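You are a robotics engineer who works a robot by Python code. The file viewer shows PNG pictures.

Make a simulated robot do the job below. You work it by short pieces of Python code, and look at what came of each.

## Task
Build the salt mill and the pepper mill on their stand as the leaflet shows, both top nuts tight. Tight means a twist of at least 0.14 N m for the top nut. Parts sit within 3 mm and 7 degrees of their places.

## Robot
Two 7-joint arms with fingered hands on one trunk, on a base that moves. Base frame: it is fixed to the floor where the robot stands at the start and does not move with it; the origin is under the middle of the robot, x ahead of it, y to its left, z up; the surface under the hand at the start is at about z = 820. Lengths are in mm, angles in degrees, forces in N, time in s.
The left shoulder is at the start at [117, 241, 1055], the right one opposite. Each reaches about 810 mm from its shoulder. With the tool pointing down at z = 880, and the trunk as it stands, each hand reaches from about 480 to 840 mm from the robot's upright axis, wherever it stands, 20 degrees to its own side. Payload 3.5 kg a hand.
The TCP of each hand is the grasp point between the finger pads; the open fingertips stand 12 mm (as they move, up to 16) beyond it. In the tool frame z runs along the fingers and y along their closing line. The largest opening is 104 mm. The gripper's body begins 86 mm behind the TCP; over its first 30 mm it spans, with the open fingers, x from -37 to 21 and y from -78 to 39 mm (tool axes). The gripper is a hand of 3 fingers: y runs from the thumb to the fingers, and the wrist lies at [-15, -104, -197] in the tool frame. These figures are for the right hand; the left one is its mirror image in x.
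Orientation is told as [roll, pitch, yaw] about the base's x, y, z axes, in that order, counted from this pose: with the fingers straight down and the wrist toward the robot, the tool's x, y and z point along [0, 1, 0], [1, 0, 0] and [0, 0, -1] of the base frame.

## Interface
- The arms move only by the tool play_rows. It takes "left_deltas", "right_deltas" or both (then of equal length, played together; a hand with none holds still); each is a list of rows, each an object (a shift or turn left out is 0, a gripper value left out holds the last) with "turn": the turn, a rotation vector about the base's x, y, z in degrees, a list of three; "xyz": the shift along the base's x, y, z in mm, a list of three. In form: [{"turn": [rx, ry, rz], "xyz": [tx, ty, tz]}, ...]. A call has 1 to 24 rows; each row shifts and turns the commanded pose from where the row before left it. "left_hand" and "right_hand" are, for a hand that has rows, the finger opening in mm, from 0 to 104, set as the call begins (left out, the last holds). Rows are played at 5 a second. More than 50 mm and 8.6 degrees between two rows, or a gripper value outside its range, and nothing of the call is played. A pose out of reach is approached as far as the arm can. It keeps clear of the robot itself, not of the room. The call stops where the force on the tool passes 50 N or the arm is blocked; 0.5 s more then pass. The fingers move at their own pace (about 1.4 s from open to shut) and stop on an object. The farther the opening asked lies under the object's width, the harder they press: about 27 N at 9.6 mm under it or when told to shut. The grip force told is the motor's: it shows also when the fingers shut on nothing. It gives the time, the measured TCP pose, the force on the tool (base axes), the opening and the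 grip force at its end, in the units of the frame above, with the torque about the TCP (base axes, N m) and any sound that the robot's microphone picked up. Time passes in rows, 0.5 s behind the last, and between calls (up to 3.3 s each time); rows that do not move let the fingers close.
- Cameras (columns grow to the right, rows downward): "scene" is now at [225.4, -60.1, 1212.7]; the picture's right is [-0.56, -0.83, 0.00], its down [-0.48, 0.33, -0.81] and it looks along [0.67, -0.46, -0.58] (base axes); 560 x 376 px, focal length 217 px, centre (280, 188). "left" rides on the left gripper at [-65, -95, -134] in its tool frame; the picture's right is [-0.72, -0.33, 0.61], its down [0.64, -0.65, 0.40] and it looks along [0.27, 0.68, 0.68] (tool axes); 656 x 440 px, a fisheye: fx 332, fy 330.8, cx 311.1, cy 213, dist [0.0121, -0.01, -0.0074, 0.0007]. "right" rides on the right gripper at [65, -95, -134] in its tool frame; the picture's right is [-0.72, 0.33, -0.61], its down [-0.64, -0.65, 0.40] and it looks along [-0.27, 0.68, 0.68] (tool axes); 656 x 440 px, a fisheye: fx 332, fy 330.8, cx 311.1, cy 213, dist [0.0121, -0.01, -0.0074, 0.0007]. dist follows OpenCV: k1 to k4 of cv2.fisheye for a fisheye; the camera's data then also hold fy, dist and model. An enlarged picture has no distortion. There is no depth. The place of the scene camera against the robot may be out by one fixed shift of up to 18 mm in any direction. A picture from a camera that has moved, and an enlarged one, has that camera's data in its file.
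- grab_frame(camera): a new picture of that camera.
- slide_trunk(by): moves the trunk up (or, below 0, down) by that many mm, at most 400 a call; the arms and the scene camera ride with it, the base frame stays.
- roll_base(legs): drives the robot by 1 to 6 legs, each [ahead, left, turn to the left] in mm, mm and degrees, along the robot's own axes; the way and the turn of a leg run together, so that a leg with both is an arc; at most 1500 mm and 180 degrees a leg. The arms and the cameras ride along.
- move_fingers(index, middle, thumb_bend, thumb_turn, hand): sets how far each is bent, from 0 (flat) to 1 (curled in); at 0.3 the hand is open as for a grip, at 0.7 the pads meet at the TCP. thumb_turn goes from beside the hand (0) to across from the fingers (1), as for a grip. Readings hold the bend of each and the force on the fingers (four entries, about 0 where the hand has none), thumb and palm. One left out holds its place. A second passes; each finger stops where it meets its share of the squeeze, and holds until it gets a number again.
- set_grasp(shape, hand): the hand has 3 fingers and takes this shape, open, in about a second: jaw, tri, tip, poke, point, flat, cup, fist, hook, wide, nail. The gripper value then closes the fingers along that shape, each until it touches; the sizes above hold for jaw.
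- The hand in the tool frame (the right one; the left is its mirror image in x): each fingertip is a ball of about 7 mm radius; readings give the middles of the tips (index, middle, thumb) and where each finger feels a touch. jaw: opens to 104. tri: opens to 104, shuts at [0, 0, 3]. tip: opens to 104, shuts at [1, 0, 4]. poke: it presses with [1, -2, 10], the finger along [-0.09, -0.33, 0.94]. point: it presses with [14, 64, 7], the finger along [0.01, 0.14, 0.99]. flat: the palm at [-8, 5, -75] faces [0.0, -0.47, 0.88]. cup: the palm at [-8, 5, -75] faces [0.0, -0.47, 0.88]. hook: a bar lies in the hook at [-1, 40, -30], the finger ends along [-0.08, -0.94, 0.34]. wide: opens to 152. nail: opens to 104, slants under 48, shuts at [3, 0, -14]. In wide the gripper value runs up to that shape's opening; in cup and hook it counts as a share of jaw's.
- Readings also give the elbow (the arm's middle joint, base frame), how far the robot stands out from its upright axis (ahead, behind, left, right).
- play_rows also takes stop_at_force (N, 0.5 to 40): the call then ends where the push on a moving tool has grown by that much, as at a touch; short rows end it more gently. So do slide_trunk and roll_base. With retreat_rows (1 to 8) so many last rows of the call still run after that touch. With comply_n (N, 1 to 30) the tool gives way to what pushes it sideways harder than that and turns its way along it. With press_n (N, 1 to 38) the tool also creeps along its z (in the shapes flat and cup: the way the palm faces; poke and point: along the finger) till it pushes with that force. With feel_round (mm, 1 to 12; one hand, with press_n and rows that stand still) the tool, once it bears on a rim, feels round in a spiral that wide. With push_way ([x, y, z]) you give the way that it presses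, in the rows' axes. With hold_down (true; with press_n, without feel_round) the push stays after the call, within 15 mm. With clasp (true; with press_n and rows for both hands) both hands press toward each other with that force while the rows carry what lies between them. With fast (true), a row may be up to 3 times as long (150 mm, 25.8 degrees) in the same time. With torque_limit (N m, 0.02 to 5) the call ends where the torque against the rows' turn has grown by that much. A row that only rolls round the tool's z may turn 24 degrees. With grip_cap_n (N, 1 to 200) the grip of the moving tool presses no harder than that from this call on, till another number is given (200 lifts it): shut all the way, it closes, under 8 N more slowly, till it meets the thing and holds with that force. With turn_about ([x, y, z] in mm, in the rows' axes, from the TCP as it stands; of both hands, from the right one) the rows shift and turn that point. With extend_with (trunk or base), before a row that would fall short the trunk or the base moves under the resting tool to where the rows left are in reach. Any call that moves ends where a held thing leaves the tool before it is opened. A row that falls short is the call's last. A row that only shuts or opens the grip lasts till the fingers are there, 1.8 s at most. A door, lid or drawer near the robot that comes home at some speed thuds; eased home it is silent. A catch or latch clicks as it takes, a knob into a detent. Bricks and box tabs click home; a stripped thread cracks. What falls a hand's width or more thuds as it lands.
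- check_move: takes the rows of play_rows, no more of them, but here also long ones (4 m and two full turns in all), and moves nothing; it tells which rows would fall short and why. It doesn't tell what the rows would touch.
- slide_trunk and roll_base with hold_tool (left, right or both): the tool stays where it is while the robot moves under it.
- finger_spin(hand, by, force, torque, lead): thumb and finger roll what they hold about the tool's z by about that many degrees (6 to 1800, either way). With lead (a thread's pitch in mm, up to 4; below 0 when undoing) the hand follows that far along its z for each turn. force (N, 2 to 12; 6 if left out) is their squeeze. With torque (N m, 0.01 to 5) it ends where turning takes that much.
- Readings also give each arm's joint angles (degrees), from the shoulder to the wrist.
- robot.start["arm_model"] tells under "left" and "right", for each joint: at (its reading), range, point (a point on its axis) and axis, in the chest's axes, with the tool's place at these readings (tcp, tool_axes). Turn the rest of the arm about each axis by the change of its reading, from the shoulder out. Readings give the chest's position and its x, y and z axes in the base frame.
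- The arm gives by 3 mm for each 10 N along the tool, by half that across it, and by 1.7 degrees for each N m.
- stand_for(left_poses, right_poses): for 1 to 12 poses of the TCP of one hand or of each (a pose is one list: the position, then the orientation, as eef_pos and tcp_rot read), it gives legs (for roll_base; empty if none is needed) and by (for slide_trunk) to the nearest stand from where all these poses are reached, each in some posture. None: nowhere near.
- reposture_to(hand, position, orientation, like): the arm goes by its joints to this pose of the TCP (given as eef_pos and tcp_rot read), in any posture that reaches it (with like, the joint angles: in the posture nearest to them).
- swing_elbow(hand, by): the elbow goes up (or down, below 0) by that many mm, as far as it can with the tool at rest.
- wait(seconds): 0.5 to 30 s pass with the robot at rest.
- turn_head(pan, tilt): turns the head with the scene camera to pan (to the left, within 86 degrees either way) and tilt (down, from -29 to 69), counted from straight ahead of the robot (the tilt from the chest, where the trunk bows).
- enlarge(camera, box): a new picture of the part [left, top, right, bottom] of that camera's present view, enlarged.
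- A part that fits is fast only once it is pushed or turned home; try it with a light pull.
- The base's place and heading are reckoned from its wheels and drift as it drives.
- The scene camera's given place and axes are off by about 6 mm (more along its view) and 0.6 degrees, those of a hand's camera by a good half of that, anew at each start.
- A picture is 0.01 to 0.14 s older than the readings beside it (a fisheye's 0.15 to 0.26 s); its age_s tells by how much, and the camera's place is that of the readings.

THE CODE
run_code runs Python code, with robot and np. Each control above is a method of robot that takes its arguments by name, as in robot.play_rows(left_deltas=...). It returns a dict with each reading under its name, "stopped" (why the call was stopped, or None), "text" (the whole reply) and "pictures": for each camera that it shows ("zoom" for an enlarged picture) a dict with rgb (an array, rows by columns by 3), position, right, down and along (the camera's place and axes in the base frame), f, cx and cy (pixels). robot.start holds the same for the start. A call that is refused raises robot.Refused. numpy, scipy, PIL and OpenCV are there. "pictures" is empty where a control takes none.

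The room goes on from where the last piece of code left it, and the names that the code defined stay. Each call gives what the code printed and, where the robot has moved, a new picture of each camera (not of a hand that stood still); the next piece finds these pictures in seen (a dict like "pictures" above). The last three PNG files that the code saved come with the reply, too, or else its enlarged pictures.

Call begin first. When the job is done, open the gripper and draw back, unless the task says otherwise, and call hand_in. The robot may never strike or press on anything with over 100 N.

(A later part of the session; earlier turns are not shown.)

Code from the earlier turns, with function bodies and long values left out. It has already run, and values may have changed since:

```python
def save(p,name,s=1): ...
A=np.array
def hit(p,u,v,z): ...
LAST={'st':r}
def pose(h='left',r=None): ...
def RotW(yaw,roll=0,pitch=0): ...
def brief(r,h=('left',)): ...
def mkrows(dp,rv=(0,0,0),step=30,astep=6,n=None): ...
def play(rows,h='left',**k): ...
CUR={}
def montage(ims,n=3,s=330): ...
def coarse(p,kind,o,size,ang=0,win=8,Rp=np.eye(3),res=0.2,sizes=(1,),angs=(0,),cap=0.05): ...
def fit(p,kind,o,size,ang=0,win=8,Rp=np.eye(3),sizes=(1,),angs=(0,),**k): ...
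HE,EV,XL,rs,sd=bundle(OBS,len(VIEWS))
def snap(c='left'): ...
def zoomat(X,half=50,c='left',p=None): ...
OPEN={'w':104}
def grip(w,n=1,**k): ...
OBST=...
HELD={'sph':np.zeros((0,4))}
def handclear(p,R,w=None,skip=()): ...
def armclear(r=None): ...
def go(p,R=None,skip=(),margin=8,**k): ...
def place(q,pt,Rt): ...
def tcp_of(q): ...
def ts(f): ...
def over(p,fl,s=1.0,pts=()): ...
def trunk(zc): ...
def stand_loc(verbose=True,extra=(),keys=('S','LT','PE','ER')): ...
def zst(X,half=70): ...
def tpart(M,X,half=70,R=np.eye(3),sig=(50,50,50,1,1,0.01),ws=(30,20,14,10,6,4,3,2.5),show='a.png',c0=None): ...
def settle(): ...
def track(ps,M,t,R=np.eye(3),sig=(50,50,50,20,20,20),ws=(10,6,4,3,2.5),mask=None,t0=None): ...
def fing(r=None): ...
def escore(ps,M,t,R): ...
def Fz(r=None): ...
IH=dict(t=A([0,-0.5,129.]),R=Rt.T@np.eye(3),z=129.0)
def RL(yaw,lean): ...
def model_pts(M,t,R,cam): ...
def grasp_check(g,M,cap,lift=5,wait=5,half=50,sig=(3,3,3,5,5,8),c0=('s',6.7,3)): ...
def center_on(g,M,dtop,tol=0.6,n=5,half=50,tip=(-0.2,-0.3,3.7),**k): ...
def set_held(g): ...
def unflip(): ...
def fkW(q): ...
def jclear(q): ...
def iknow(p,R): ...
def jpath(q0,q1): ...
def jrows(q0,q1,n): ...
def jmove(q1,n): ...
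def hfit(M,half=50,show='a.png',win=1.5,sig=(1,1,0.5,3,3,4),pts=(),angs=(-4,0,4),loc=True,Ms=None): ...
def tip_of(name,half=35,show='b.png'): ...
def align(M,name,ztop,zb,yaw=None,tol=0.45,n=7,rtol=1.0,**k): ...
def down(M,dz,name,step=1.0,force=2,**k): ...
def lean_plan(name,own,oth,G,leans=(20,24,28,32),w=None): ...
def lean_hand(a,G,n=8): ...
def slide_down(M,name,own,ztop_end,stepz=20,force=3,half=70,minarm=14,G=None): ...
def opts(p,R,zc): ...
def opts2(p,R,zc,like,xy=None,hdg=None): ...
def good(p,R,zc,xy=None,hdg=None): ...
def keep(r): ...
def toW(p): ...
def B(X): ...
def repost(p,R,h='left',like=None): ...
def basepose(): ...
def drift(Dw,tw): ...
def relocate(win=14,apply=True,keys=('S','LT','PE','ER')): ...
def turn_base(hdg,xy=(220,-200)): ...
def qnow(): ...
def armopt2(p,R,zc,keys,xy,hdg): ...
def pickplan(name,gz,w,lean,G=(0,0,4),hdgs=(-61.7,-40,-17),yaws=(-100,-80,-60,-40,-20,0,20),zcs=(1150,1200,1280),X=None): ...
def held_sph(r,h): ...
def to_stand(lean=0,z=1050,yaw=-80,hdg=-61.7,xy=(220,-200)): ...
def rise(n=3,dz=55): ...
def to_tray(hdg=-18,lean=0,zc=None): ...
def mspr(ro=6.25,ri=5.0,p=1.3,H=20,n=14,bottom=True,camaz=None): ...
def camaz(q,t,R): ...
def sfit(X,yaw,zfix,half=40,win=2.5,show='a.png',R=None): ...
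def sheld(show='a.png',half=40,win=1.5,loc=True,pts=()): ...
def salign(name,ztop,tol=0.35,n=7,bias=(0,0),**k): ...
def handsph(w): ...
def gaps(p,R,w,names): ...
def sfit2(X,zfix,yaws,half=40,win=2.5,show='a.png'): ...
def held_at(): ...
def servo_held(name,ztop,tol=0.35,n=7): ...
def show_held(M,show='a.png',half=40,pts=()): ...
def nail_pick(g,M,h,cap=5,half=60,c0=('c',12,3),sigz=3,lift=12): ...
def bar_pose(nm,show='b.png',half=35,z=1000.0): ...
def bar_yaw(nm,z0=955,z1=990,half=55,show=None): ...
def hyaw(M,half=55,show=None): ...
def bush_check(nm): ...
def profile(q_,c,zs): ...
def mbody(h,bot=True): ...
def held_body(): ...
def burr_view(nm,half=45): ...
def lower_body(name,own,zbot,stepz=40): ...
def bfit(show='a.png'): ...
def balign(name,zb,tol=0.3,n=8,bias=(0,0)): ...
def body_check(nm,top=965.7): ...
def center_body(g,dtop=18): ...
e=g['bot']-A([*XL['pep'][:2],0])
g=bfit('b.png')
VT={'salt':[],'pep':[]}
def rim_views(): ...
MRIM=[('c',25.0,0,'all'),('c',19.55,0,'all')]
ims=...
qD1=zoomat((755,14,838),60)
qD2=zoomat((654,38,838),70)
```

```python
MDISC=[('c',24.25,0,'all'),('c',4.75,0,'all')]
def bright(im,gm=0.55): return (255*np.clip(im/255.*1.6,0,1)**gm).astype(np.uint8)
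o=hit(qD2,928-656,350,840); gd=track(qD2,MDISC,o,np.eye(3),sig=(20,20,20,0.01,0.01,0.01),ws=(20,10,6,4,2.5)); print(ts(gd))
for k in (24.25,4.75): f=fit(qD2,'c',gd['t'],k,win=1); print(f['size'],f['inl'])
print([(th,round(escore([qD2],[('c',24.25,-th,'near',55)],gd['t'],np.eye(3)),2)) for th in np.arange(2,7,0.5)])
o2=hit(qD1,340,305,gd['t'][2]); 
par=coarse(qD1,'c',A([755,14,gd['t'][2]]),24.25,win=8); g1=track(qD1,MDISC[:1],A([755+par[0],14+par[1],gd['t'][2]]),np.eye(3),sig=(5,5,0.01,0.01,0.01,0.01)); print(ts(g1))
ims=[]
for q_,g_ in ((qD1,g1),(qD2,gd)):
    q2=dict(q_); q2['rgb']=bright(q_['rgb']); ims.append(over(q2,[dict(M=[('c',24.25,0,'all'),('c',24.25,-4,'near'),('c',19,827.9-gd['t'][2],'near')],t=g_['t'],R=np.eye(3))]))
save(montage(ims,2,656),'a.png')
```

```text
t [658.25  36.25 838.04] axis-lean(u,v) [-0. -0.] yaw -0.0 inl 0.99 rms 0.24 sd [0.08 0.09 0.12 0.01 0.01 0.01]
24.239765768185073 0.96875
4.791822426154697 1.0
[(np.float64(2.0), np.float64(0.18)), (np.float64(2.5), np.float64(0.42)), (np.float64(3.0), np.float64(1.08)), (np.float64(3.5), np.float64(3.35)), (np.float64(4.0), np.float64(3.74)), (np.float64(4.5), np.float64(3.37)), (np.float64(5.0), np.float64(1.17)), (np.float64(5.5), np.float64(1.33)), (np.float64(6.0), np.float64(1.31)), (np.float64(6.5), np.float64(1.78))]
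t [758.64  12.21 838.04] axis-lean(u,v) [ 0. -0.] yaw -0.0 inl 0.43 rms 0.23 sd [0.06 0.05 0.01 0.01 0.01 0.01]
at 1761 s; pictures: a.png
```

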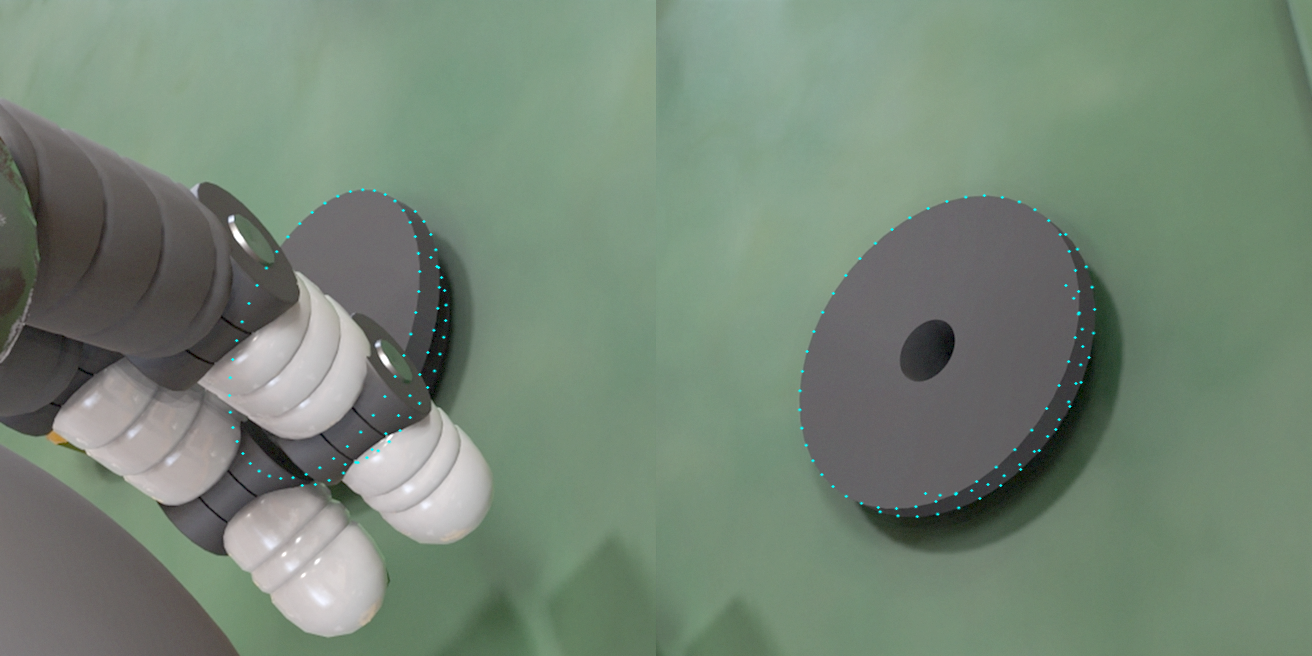

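```python
MDISC=[('c',24.25,0,'all'),('c',4.78,0,'all'),('c',24.25,-4,'near',50)]
OBST['disc1']=(657,37,24.5,840); OBST['disc2']=(757,13,24.5,840)
R=RotW(-55); r=go((720,70,880),R,step=10); r=go((757,13,872),R,step=10); settle(); print(qnow()); fing()
kd=dict(half=90,sig=(50,50,50,1,1,0.01))
g=tpart(MDISC,(757,13,839),c0=('c',24.25,6),**kd,show='b.png')
print(gaps(g['W']+A([0,0,2]),R,70,('nut1','headD','disc1')))
def center2(g,M,dtop,tip,c0,tol=0.7,n=5,**k):
    for it in range(n):
        Rt=tcp_of(CUR['left'])[1]; d=g['t']-(Rt@A(tip)+A([0,0,dtop])); print('  off',d)
        if (np.hypot(*d[:2])<tol and abs(d[2])<0.6) or it==n-1: break
        rows=mkrows((d[0],d[1],d[2]*0.3),step=5)+mkrows((0,0,d[2]*0.7+0.8),step=3) if d[2]<-8 else mkrows(d*0.8,step=1.5)
        r=play(rows,stop_at_force=2.5); settle(); g=tpart(M,g['W'],c0=c0,R=g['R'],**k)
    return g
g=center2(g,MDISC,2.0,(0.3,-0.5,3.6),('c',24.25,3),**kd); fing()
```

```text
[ 54.1  66.4 -67.6  97.1  85.1 -40.4 -21.1]
w 68.0 gf 0.0 [[-9.5, 42.0, 4.2], [9.0, 41.9, 3.2], [0.0, -43.3, 3.1]] [0.0, 0.0, 0.0, 0.0, 0.0, 0.0] F [0.96 0.55 0.3 ]
t [  0.06  -1.52 -32.63] axis-lean(u,v) [-0.07  0.01] yaw -0.0 inl 0.94 rms 0.21 sd [0.17 0.08 0.28 0.22 0.23 0.01] W [756.48  12.83 837.88]
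{'nut1': 20.2, 'headD': 33.0, 'disc1': 42.7}
  off [  0.11  -2.1  -31.03]
t [-0.89  1.1  -3.01] axis-lean(u,v) [ 0.09 -0.12] yaw -0.0 inl 0.85 rms 0.19 sd [0.19 0.09 0.26 0.22 0.2  0.01] W [756.93  14.08 839.97]
  off [-0.83  0.51 -1.41]
t [-0.98  1.05 -1.3 ] axis-lean(u,v) [-0.15 -0.04] yaw -0.0 inl 0.85 rms 0.20 sd [0.19 0.09 0.26 0.21 0.2  0.01] W [758.2   12.97 837.42]
  off [-0.93  0.47  0.3 ]
t [ 1.13  0.35 -1.38] axis-lean(u,v) [-0.01 -0.01] yaw -0.0 inl 0.84 rms 0.19 sd [0.19 0.09 0.26 0.21 0.2  0.01] W [757.08  12.97 838.  ]
  off [ 1.19 -0.23  0.22]
t [-0.4   0.48 -2.43] axis-lean(u,v) [0.06 0.  ] yaw -0.0 inl 0.85 rms 0.21 sd [0.18 0.08 0.25 0.22 0.2  0.01] W [757.6   13.86 838.29]
  off [-0.34 -0.1  -0.83]
w 68.0 gf 0.1 [[-9.5, 42.0, 4.2], [9.0, 41.9, 3.2], [0.0, -43.3, 3.1]] [0.0, 0.0, 0.0, 0.0, 0.1, 0.0] F [-0.48  0.33  0.3 ]
at 1772 s; pictures: scene, left, b.png, a.png
```

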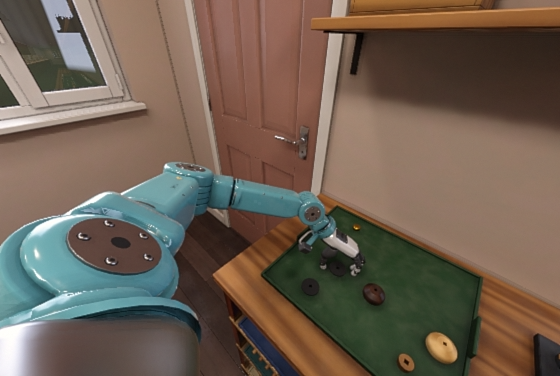

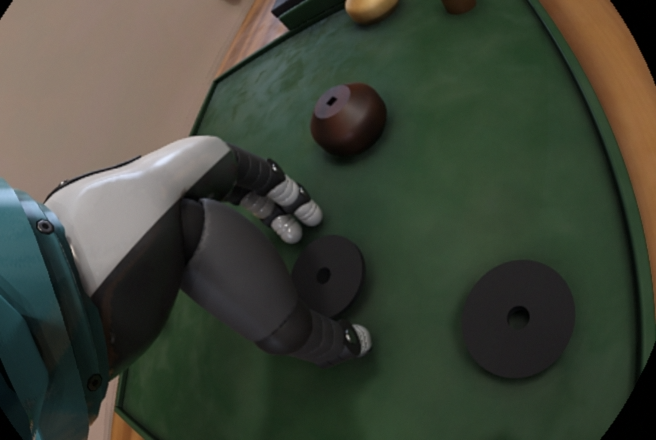

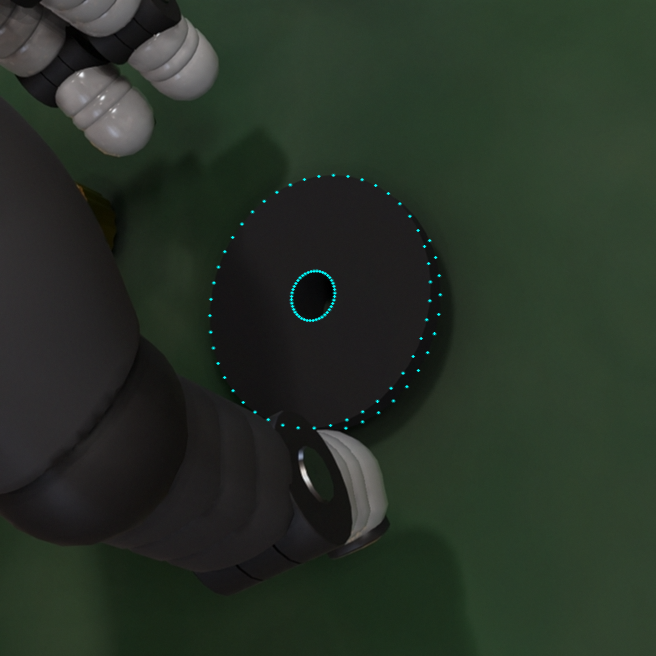

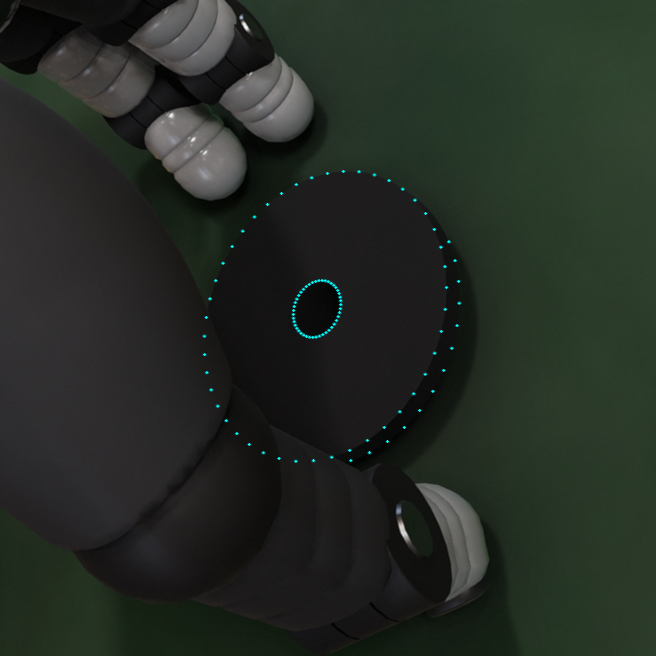

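```python
r=play(mkrows((-0.2,0,-3.5),step=0.4),stop_at_force=1.5); settle(); fing(); g=tpart(MDISC,g['W'],c0=('c',24.25,3),**kd,show=None)
print('top over floor if thumb touches:',g['t'][2]+11.4)
dz=g['t'][2]-(-1.4)
if dz>0.4: r=play(mkrows((0,0,dz),step=0.4)); settle()
g=tpart(MDISC,g['W'],c0=('c',24.25,3),**kd,show=None); fing()
g=grasp_check(g,MDISC,8,lift=8,wait=5,half=90,sig=(3,3,3,4,4,0.01),c0=('c',24.25,3))
```

```text
!! stopped in row 6 (left hand): the force on the tool changed by as much as was asked; the commanded pose now lies on the row's line, as far along as the tool got []
w 68.2 gf 0.0 [[-9.5, 42.0, 4.2], [8.4, 41.3, 4.1], [0.0, -43.3, 3.1]] [0.0, 1.3, 0.1, 0.0, 0.0, 0.0] F [-0.51 -0.56  0.2 ]
t [-0.57  0.5  -1.49] axis-lean(u,v) [-0.1  -0.09] yaw -0.0 inl 0.84 rms 0.17 sd [0.18 0.08 0.24 0.21 0.19 0.01] W [757.71  13.8  838.36]
top over floor if thumb touches: 9.911334706537154
t [-0.57  0.49 -1.48] axis-lean(u,v) [-0.11 -0.09] yaw -0.0 inl 0.85 rms 0.19 sd [0.19 0.09 0.26 0.22 0.2  0.01] W [757.71  13.8  838.37]
w 68.2 gf 0.0 [[-9.5, 42.0, 4.2], [8.4, 41.3, 4.1], [0.0, -43.3, 3.1]] [0.0, 1.3, 0.1, 0.0, 0.0, 0.0] F [-0.51 -0.56  0.2 ]
w 40.5 gf 7.8 [[-8.7, 27.0, 3.8], [9.4, 26.9, 3.7], [-0.2, -29.8, 4.1]] [5.1, 3.3, 0.0, 0.0, 7.4, 0.1] F [ 0.62 -0.16  1.1 ]
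t [ 0.33 -0.46 -1.36] axis-lean(u,v) [-0.37 -0.39] yaw -0.0 inl 0.77 rms 0.22 sd [0.2  0.09 0.27 0.24 0.22 0.01] W [758.52  12.68 838.54]
w 40.4 gf 8.2 [[-8.7, 27.0, 3.8], [9.4, 26.9, 3.7], [0.5, -28.3, 2.6]] [4.0, 3.5, 0.0, 0.0, 7.1, 0.0] F [ 0.28  0.35 -0.5 ]
t [ 0.25 -0.62 -1.56] axis-lean(u,v) [-1.85 -1.58] yaw 0.0 inl 0.77 rms 0.23 sd [0.2  0.09 0.27 0.25 0.22 0.01] W [756.95  11.79 846.  ]
w 39.6 gf 8.0 [[-8.7, 27.0, 3.8], [9.4, 26.9, 3.7], [0.5, -28.3, 2.6]] [4.3, 3.2, 0.1, 0.1, 7.0, 0.0] F [-0.38  0.6   0.  ]
t [ 0.47 -0.55 -1.74] axis-lean(u,v) [ 0.79 -0.42] yaw -0.0 inl 0.76 rms 0.21 sd [0.22 0.1  0.29 0.24 0.23 0.01] W [757.07  11.81 845.71]
at 1783 s; pictures: scene, left, a.png
```

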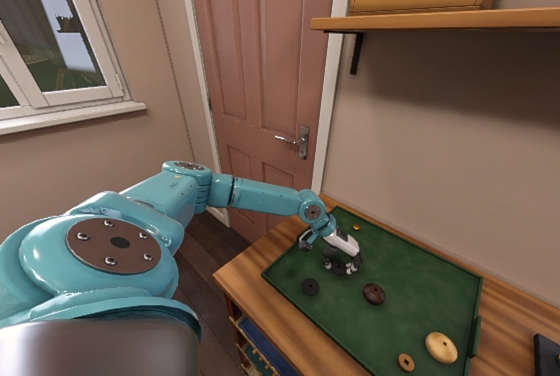

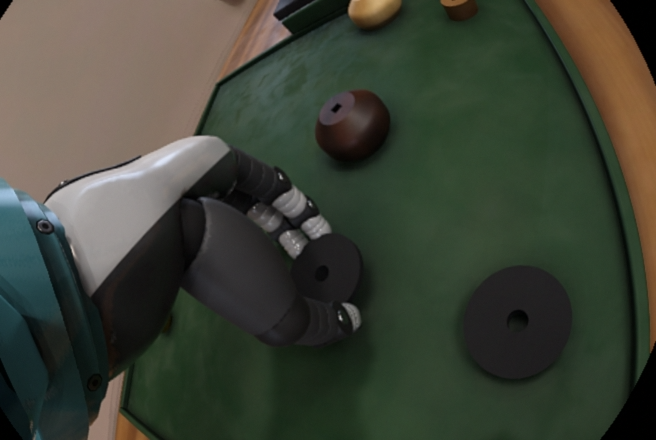

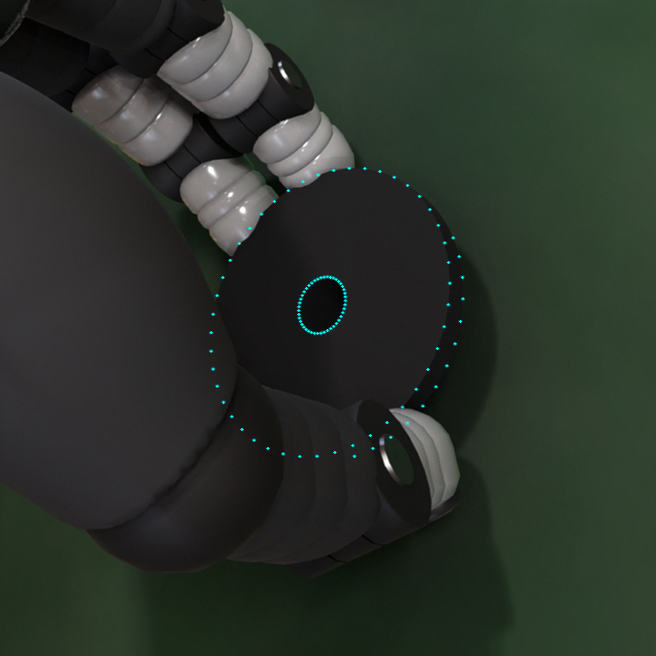

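```python
for k in range(4):
    keep(robot.wait(seconds=5)); fing()
    g=tpart(MDISC,tcp_of(snap())[0]+g['t'],half=90,R=g['R'],sig=(3,3,3,4,4,0.01),ws=(14,10,6,4,3,2.5))
```

```text
w 39.6 gf 7.9 [[-8.7, 27.0, 3.8], [9.4, 26.9, 3.7], [0.5, -28.3, 2.6]] [4.3, 3.1, 0.0, 0.0, 7.1, 0.0] F [-0.65 -0.51 -0.3 ]
t [ 0.45 -0.54 -1.77] axis-lean(u,v) [ 0.76 -0.39] yaw -0.0 inl 0.78 rms 0.23 sd [0.21 0.1  0.28 0.23 0.22 0.01] W [757.05  11.82 845.68]
w 40.2 gf 8.3 [[-8.7, 27.0, 3.8], [9.4, 26.9, 3.7], [0.5, -28.3, 2.6]] [4.1, 3.9, 0.0, 0.0, 7.6, 0.1] F [-0.45 -0.21 -0.2 ]
t [ 0.34 -0.41 -1.47] axis-lean(u,v) [-1.22 -1.44] yaw -0.0 inl 0.75 rms 0.21 sd [0.21 0.1  0.28 0.24 0.23 0.01] W [756.94  11.95 845.97]
w 40.6 gf 7.7 [[-8.7, 27.0, 3.8], [9.4, 26.9, 3.7], [-0.8, -29.5, 3.2]] [4.1, 3.1, 0.0, 0.0, 7.0, 0.1] F [-0.48 -0.88 -0.1 ]
t [-0.01 -0.55 -1.45] axis-lean(u,v) [-1.23 -1.38] yaw -0.0 inl 0.78 rms 0.22 sd [0.19 0.09 0.25 0.24 0.23 0.01] W [756.59  11.81 846.  ]
w 38.7 gf 7.6 [[-8.7, 27.0, 3.8], [8.7, 28.4, 4.6], [-0.6, -28.7, 3.1]] [4.7, 2.7, 0.0, 0.0, 7.1, 0.0] F [ 0.36 -0.06 -0.8 ]
t [ 0.28 -0.56 -1.67] axis-lean(u,v) [-1.2  -1.24] yaw -0.0 inl 0.76 rms 0.20 sd [0.2  0.09 0.26 0.25 0.23 0.01] W [756.97  11.84 845.78]
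at 1803 s; pictures: scene, a.png
```

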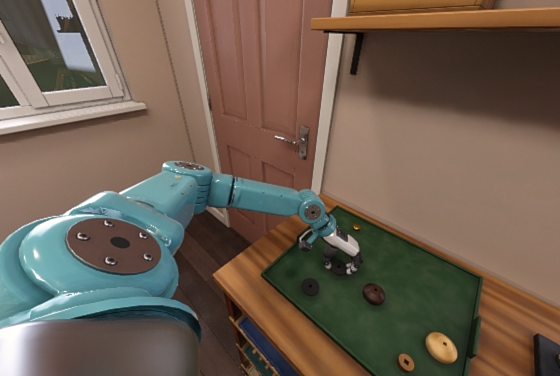

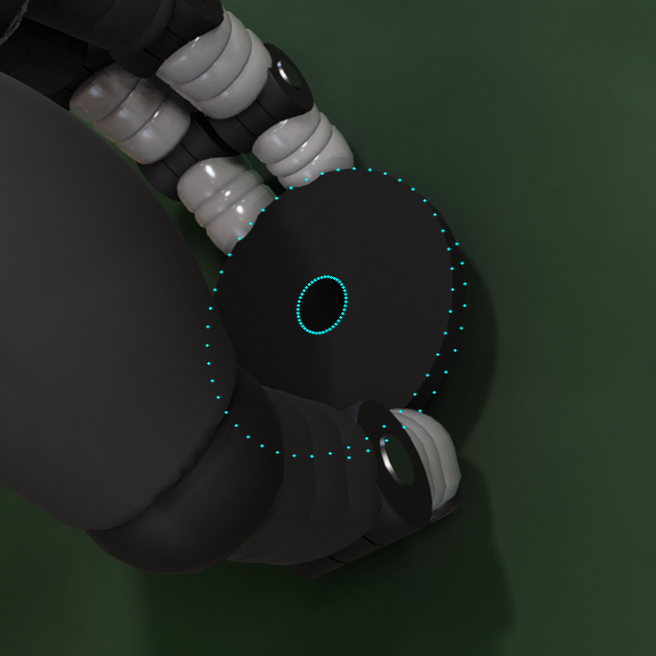

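```python
set_held(g); OBST.pop('disc2'); HELD['sph']=A([[*(IH['t']+A([18*np.cos(a),18*np.sin(a),4])),7] for a in np.arange(0,6.28,0.785)])
r=go(pose()[0]+A([0,0,40]),step=8,margin=0)
to_stand(0)
r=go((865,-390,1050),RL(-82,0),step=18); r=trunk(1160)
R=RotW(-82); r=go(A([*XL['pep'][:2],1046])-R@IH['t'],R,step=12,margin=5); print(qnow(),armclear())
kdh=dict(half=90,angs=(0,),sig=(1,1,0.5,2,2,0.01),win=1.5)
g=align(MDISC,'pep',1029.5,10,n=7,rtol=1.8,tol=0.6,**kdh)
g=down(MDISC,15,'pep',**kdh,show='b.png')
if not LAST['st']['stopped'] and abs(Fz()[2])<1.8:
    g=align(MDISC,'pep',g['t'][2],10,n=6,rtol=2.2,tol=0.4,**kdh,show='c.png')
```

```text
q [ 65.3 114.6 -67.4 112.5 115.1 -45.7 -26.2]
base (array([ 215.36, -194.5 ,    0.  ]), np.float64(-62.00203329355024)) None
relocate ['S', 'LT', 'PE', 'ER'] seen-true [ 1.04 -0.36  0.  ] fix [-0.76  0.87 -0.05]
loc ['S', 'LT', 'PE', 'ER'] dx [-0.11 -0.51  0.98 -0.02  0.01  0.02] maxres 0.28 TCP [ 831.13 -263.85 1051.1 ] [  0.01  -0.35 -80.43]
w 39.7 gf 7.7 [[-8.7, 27.0, 3.8], [9.0, 26.8, 4.0], [0.0, -29.7, 3.0]] [4.2, 3.1, 0.0, 0.0, 6.9, 0.0] F [ 0.21 -0.46  0.4 ]
[ 89.3  49.3 -49.4  62.7  75.9 -79.3 -13. ] (np.float64(61.93921896392743), 'leaf')
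  bottom err [ 1.51  0.55 16.35] rot [-0.69  1.68  0.  ] inl 0.75 F [ 0.43 -0.46  0.3 ]
  bottom err [ 0.52 -0.81 -0.4 ] rot [-0.77  1.74 -0.  ] inl 0.74 F [-0.26  0.1  -0.6 ]
  bottom err [-0.61  0.36 -0.73] rot [-1.05 -1.17 -0.  ] inl 0.76 F [-0.51  0.65  0.6 ]
  bottom err [-1.19 -1.    0.25] rot [-0.62  1.33  0.  ] inl 0.74 F [-0.66  0.25 -0.3 ]
  bottom err [0.96 0.46 0.31] rot [-0.89  1.25  0.  ] inl 0.74 F [-0.22  0.01  0.4 ]
  bottom err [0.8  0.49 0.37] rot [-0.75  1.26 -0.  ] inl 0.74 F [-0.17  0.36 -0.6 ]
  bottom err [-0.41 -0.35  0.38] rot [-0.53  1.24 -0.  ] inl 0.74 F [-0.11  0.72 -0.8 ]
  top [  -0.23    0.8  1013.11] lean [-1.24 -0.59] yaw -27.0 inl 0.72 F [-0.97 -0.77 -0.8 ] in hand [0.48 0.63 1.66]
  bottom err [-0.01  0.75  0.07] rot [-0.64  1.26  0.  ] inl 0.73 F [ 0.5   0.12 -0.5 ]
  bottom err [-0.33 -0.22  0.14] rot [-0.61  1.39 -0.  ] inl 0.72 F [0.17 0.84 0.3 ]
at 1838 s; pictures: scene, right, left, a.png, b.png, c.png
```

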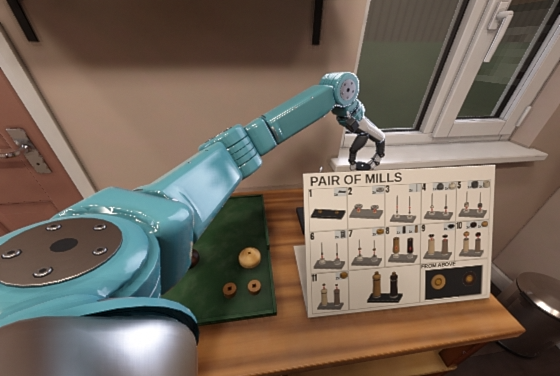

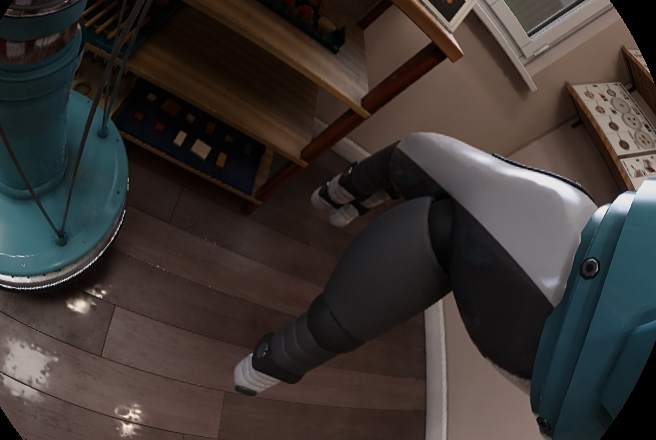

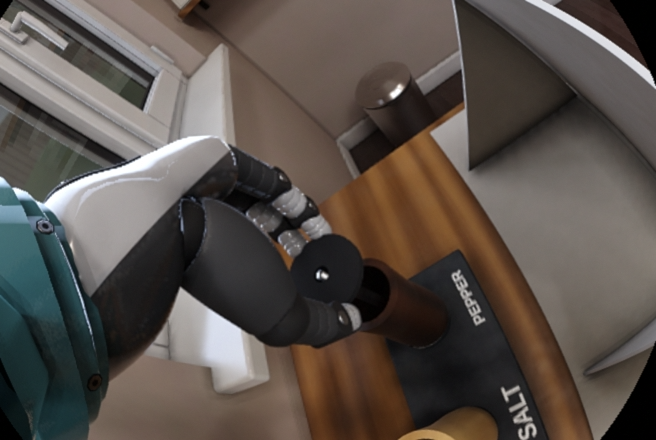

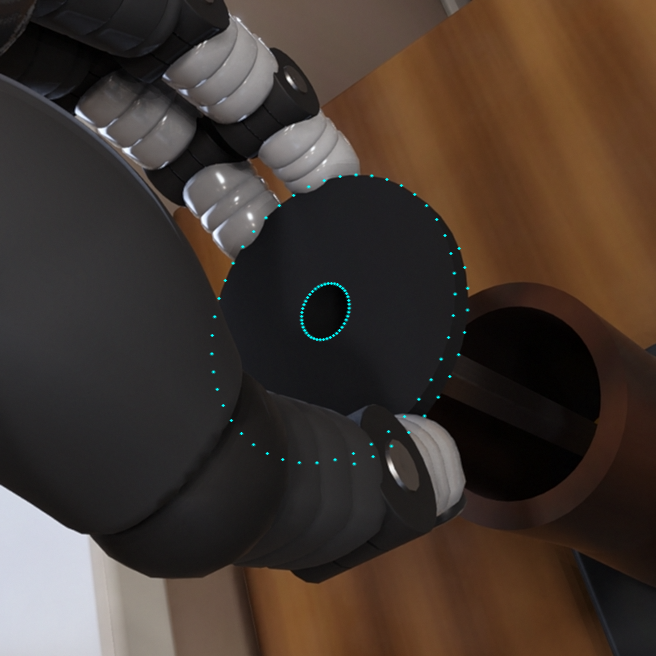

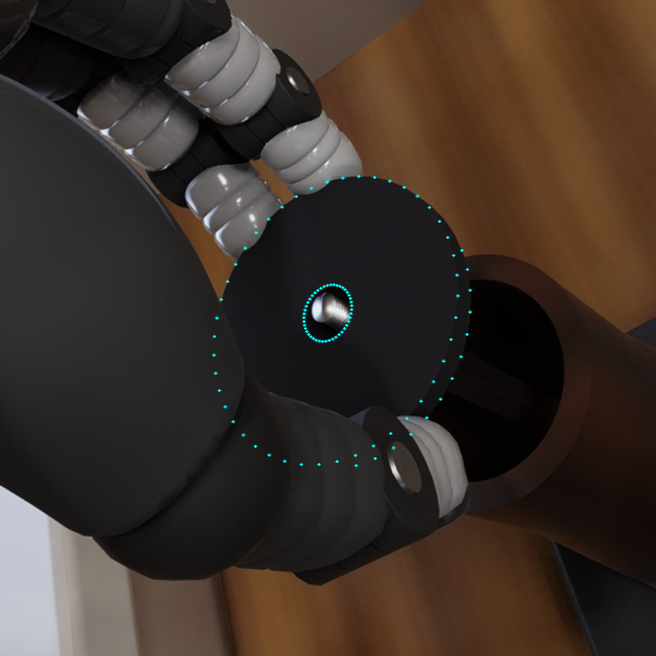

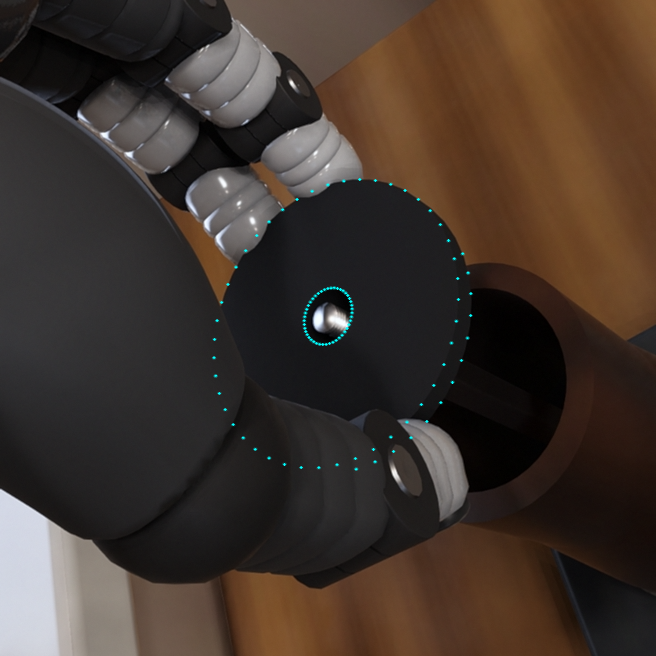

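```python
print(armclear(),handclear(A([*XL['pep'][:2],972]),RotW(-82),skip=('shP','bP')))
g=down(MDISC,14,'pep',**kdh,show=None); print(armclear())
if g['t'][2]<1001 and abs(Fz()[2])<1.8:
    g=down(MDISC,g['t'][2]-978,'pep',step=1.5,**kdh,show='b.png'); print(armclear())
    XL['mpep']=XL['tpep']*0.7+XL['pep']*0.3
    g=align(MDISC,'mpep',977.5,10,n=6,rtol=1.8,tol=0.4,**kdh); print(armclear())
```

```text
(np.float64(50.224990681461), 'leaf') (np.float64(34.35722929463733), 'leaf')
  top [ -0.34  -0.45 999.8 ] lean [ 1.1  -0.76] yaw -27.0 inl 0.67 F [-0.81 -0.15 -0.1 ] in hand [0.65 0.79 1.78]
(np.float64(46.24969144121696), 'leaf')
  top [ -0.54  -0.91 978.35] lean [ 0.74 -0.69] yaw -27.0 inl 0.62 F [ 0.67 -0.02 -0.1 ] in hand [0.63 0.66 1.78]
(np.float64(40.50032430690589), 'leaf')
  bottom err [-0.62 -0.34  0.92] rot [-0.76 -0.76 -0.  ] inl 0.60 F [ 0.31 -0.19  0.  ]
  bottom err [ 0.97  0.44 -0.94] rot [-0.63 -1.04 -0.  ] inl 0.60 F [-0.09 -0.04 -0.3 ]
  bottom err [-0.36 -0.55  0.19] rot [-0.76 -0.9  -0.  ] inl 0.60 F [ 0.31 -0.19 -1.  ]
  bottom err [-0.13  0.51  0.12] rot [-0.67 -1.02  0.  ] inl 0.60 F [-0.02 -0.45 -0.4 ]
  bottom err [-0.12  0.55  0.15] rot [-0.64 -1.09 -0.  ] inl 0.60 F [ 0.44 -0.24 -0.5 ]
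  bottom err [-0.31 -0.29  0.33] rot [-0.73 -0.97  0.  ] inl 0.60 F [ 0.28 -0.86  0.1 ]
(np.float64(39.879271947998994), 'leaf')
at 1852 s; pictures: scene, left, b.png, a.png
```

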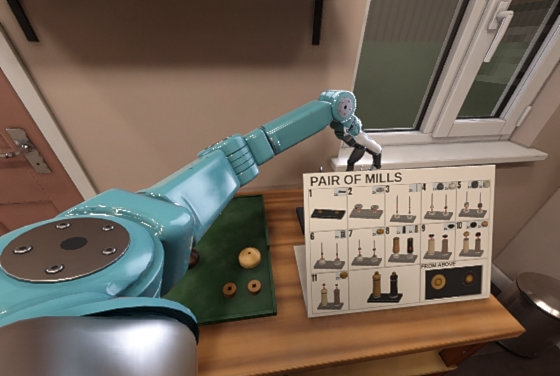

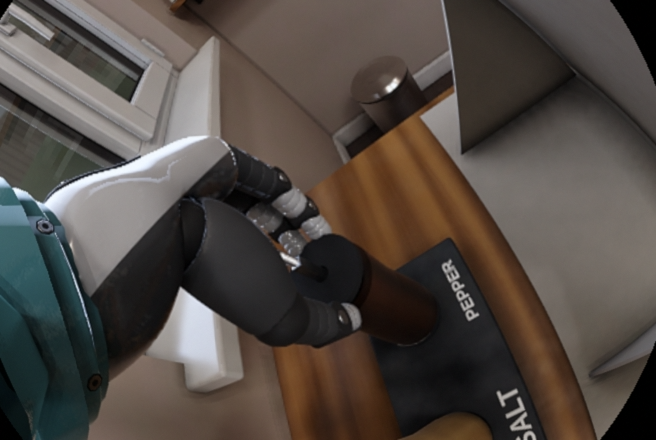

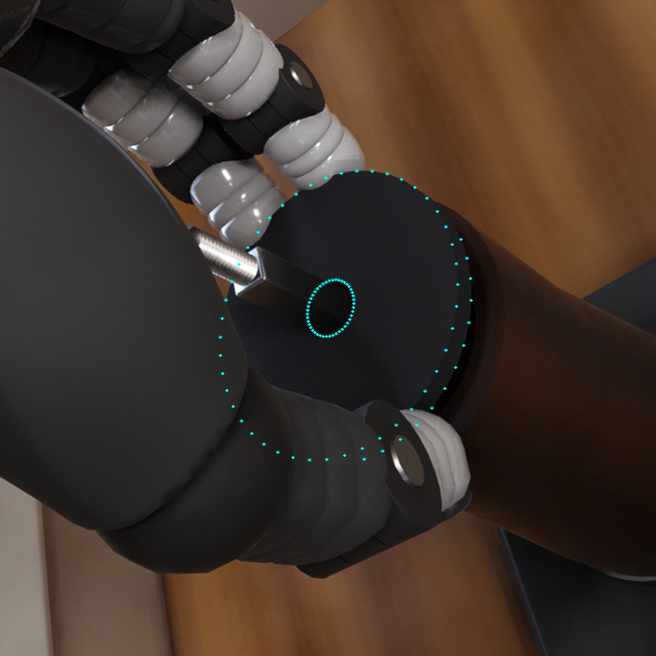

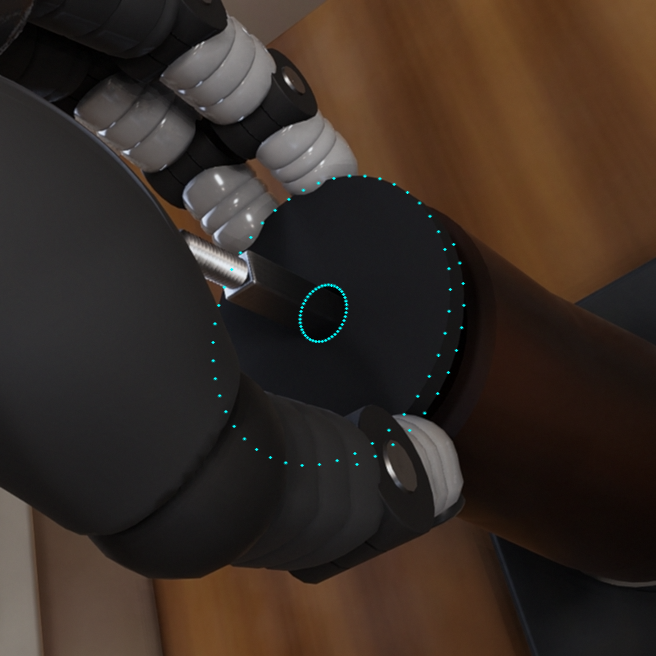

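```python
g=down(MDISC,9.5,'tpep',step=0.5,force=2,**kdh); fing()
```

```text
!! stopped in row 16 (left hand): the force on the tool changed by as much as was asked; the commanded pose now lies on the row's line, as far along as the tool got []
  top [ -0.25  -0.78 972.32] lean [-2.   -0.42] yaw -27.0 inl 0.60 F [ 0.53 -0.2   1.  ] in hand [0.44 0.53 1.58]
w 40.1 gf 7.8 [[-8.7, 27.0, 3.8], [9.1, 26.8, 4.4], [0.3, -29.5, 2.6]] [3.6, 4.5, 0.0, 0.1, 7.0, 0.0] F [ 0.53 -0.2   1.  ]
at 1857 s; pictures: scene, left, a.png
```

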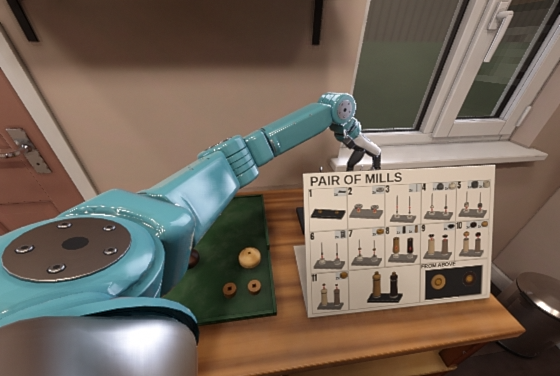

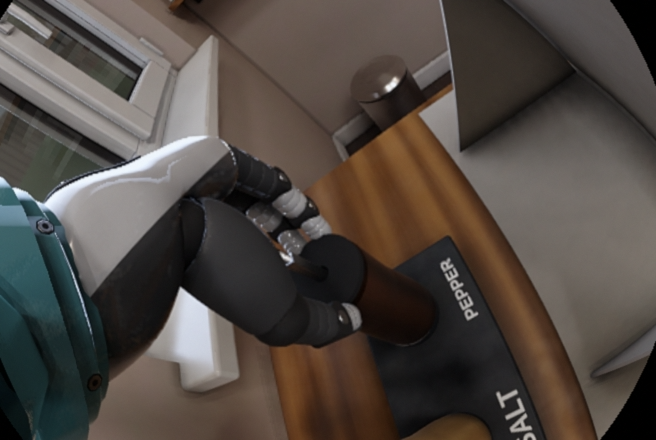

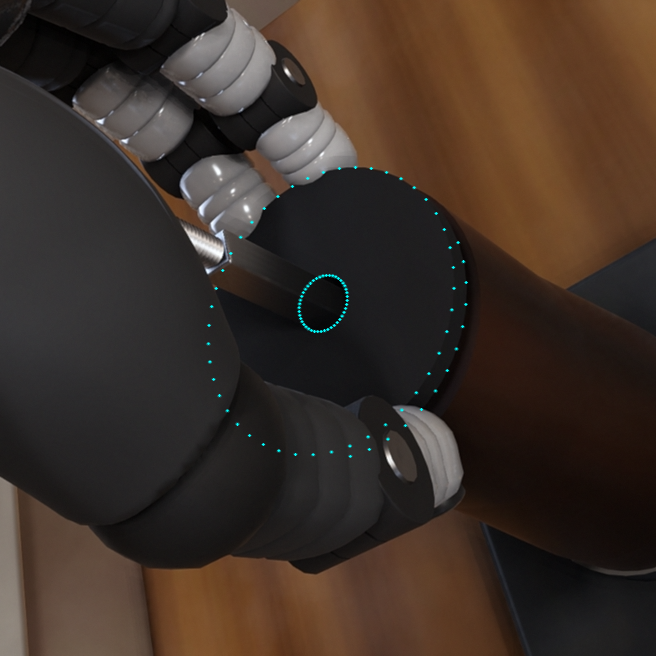

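```python
r=grip(64,5); settle(); HELD['sph']=np.zeros((0,4)); fing(); brief(LAST['st'])
rise(2,38)
def multi_view(nm,z,poses,half=70):
    out=[]
    for P_,yw,ln in poses:
        r=go(P_,RL(yw,ln),step=15); settle(); stand_loc(False); out.append(zst(A([*XL[nm][:2],z]),half))
    return out
qs=multi_view('pep',968,(((850,-500,1050),-70,0),((925,-480,1050),-60,10),((860,-400,1040),-75,0)))
gb=track(qs,MDISC,A([*XL['pep'][:2],969.3])+A([0,-0.5,0]),np.eye(3),sig=(3,3,3,3,3,0.01),ws=(14,10,6,4,2.5)); print(ts(gb),gb['t']-A([*XL['pep'][:2],0]))
save(montage([bright(over(q_,[gb]),0.7) for q_ in qs],3,440),'a.png')
```

```text
w 64.5 gf 0.0 [[-9.3, 39.2, 3.2], [8.8, 39.0, 3.6], [-0.1, -39.4, 2.8]] [0.1, 0.0, 0.0, 0.0, 0.1, 0.1] F [-0.11 -0.49  0.  ]
t 1859.4 stopped None
left W [ 877.6  -576.45  972.9 ] [  0.     0.2  -82.05] F [-0.11 -0.49  0.  ] T [-0.02, 0.03, 0.0] w 64.5 gf 0.0 elb [ 758.39 -232.11 1101.3 ] q [79.0, 50.7, -48.6, 65.9, 75.3, -70.8, -13.0]
[ 878.4  -576.52 1010.8 ] [ 0.43 -0.46 -1.  ] (np.float64(47.34892916806195), 'leaf') [ 83.5  50.  -47.9  65.   75.  -75.5 -12.7]
[ 877.29 -576.26 1047.6 ] [-0.6  -0.38 -0.6 ] (np.float64(58.829793219929726), 'leaf') [ 88.6  48.6 -47.4  62.7  74.5 -80.1 -13. ]
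t [ 879.2  -576.9   969.02] axis-lean(u,v) [ 0.09 -0.84] yaw 0.0 inl 0.63 rms 0.36 sd [0.03 0.06 0.07 0.1  0.14 0.01] [ -0.61  -0.53 969.02]
at 1871 s; pictures: scene, left, a.png
```

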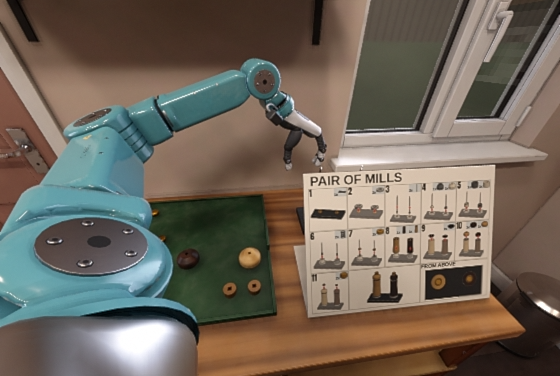

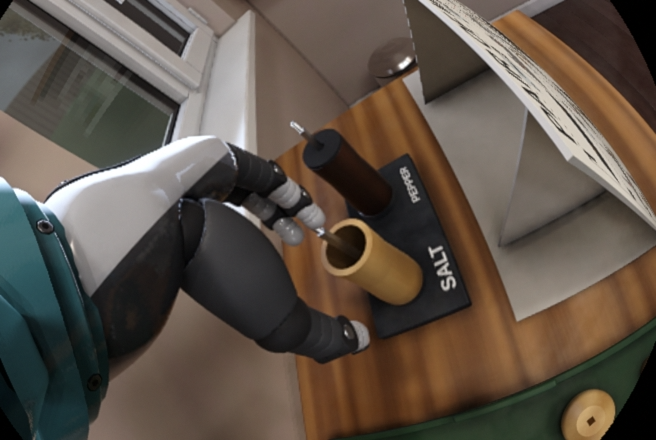

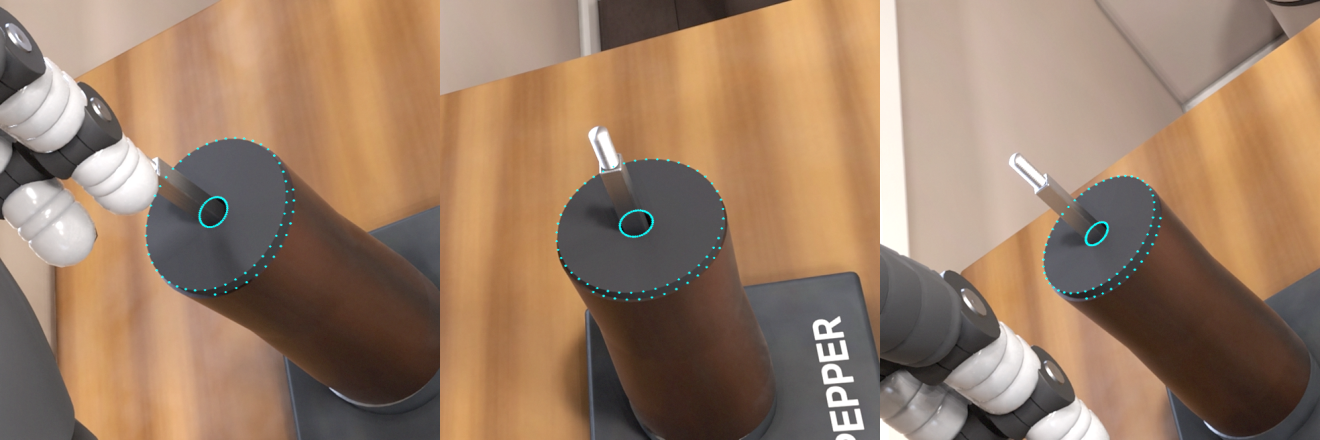

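```python
OBST['bP']=(879.8,-576.8,27,970)
r=grip(70,2,grip_cap_n=8)
to_tray(-8,0,1240)
R=RotW(-62); r=go((670,90,1000),R,step=15); r=go((657,37,872),R,step=10); settle(); print(qnow()); fing()
g=tpart(MDISC,(657,37,838.3),c0=('c',24.25,8),**kd,show='b.png'); assert g['inl']>0.6
g=center2(g,MDISC,1.2,(0.3,-0.5,3.6),('c',24.25,3),**kd); fing()
r=play(mkrows((0,0,-3.5),step=0.4),stop_at_force=1.5); settle(); fing(); g=tpart(MDISC,g['W'],c0=('c',24.25,3),**kd,show=None)
assert -2.2<g['t'][2]<-0.5
g=grasp_check(g,MDISC,8,lift=8,wait=8,half=90,sig=(3,3,3,4,4,0.01),c0=('c',24.25,3))
```

```text
base (array([ 231.03, -199.56,    0.  ]), np.float64(-7.05047580410163)) None
q [ 63.1 103.5 -61.7 108.4 101.1 -47.4  -8.9]
[ 49.3  75.3 -69.8 113.7  84.8 -37.2 -25.3]
w 70.6 gf 0.1 [[-8.8, 42.8, 4.4], [8.6, 42.1, 3.8], [-0.9, -43.5, 2.9]] [0.0, 0.1, 0.0, 0.1, 0.0, 0.0] F [-0.25  0.55  0.2 ]
t [ -0.45   0.56 -35.67] axis-lean(u,v) [-0.02 -0.  ] yaw 0.0 inl 0.90 rms 0.22 sd [0.19 0.11 0.34 0.25 0.25 0.01] W [657.14  38.55 838.11]
  off [ -0.47  -0.03 -33.27]
t [-0.25  0.92 -2.11] axis-lean(u,v) [-0.01 -0.08] yaw 0.0 inl 0.84 rms 0.20 sd [0.18 0.11 0.27 0.21 0.21 0.01] W [657.77  38.43 839.3 ]
  off [-0.27  0.33  0.28]
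w 70.6 gf 0.0 [[-8.8, 42.8, 4.4], [8.6, 42.1, 3.8], [-0.9, -43.5, 2.9]] [0.1, 0.1, 0.1, 0.1, 0.0, 0.1] F [-0.07  0.63  0.  ]
!! stopped in row 5 (left hand): the force on the tool changed by as much as was asked; the commanded pose now lies on the row's line, as far along as the tool got []
w 71.3 gf 0.1 [[-8.8, 42.8, 4.4], [8.6, 42.1, 3.8], [-0.9, -43.5, 2.9]] [0.0, 1.4, 0.0, 0.0, 0.0, 0.0] F [-0.46  1.    0.4 ]
t [-0.87  1.47 -2.02] axis-lean(u,v) [ 0.02 -0.02] yaw -0.0 inl 0.84 rms 0.22 sd [0.19 0.11 0.28 0.22 0.21 0.01] W [657.73  38.43 839.31]
w 41.1 gf 7.6 [[-9.7, 26.1, 3.9], [9.4, 25.7, 4.4], [0.4, -30.8, 3.2]] [3.6, 4.5, 0.1, 0.1, 7.6, 0.0] F [-0.55 -0.47  1.1 ]
t [-0.41  0.11 -1.28] axis-lean(u,v) [ 0.41 -0.5 ] yaw -0.0 inl 0.77 rms 0.24 sd [0.2  0.13 0.29 0.25 0.23 0.01] W [657.39  36.17 839.73]
w 41.1 gf 8.0 [[-9.7, 26.1, 3.9], [9.4, 25.7, 4.4], [0.4, -30.8, 3.2]] [3.6, 3.9, 0.0, 0.1, 7.5, 0.1] F [-0.17  0.36  0.  ]
t [-0.38  0.13 -1.36] axis-lean(u,v) [ 0.59 -0.44] yaw -0.0 inl 0.77 rms 0.24 sd [0.19 0.12 0.28 0.25 0.22 0.01] W [658.65  38.29 846.69]
w 40.8 gf 7.7 [[-9.7, 26.1, 3.9], [9.4, 25.7, 4.4], [0.4, -30.8, 3.2]] [3.9, 3.8, 0.1, 0.1, 7.5, 0.0] F [ 0.1   0.26 -0.5 ]
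t [-0.35  0.54 -1.4 ] axis-lean(u,v) [ 0.71 -0.11] yaw -0.0 inl 0.77 rms 0.20 sd [0.2  0.13 0.29 0.24 0.22 0.01] W [658.58  38.65 846.64]
at 1902 s; pictures: scene, right, left, b.png, a.png
```

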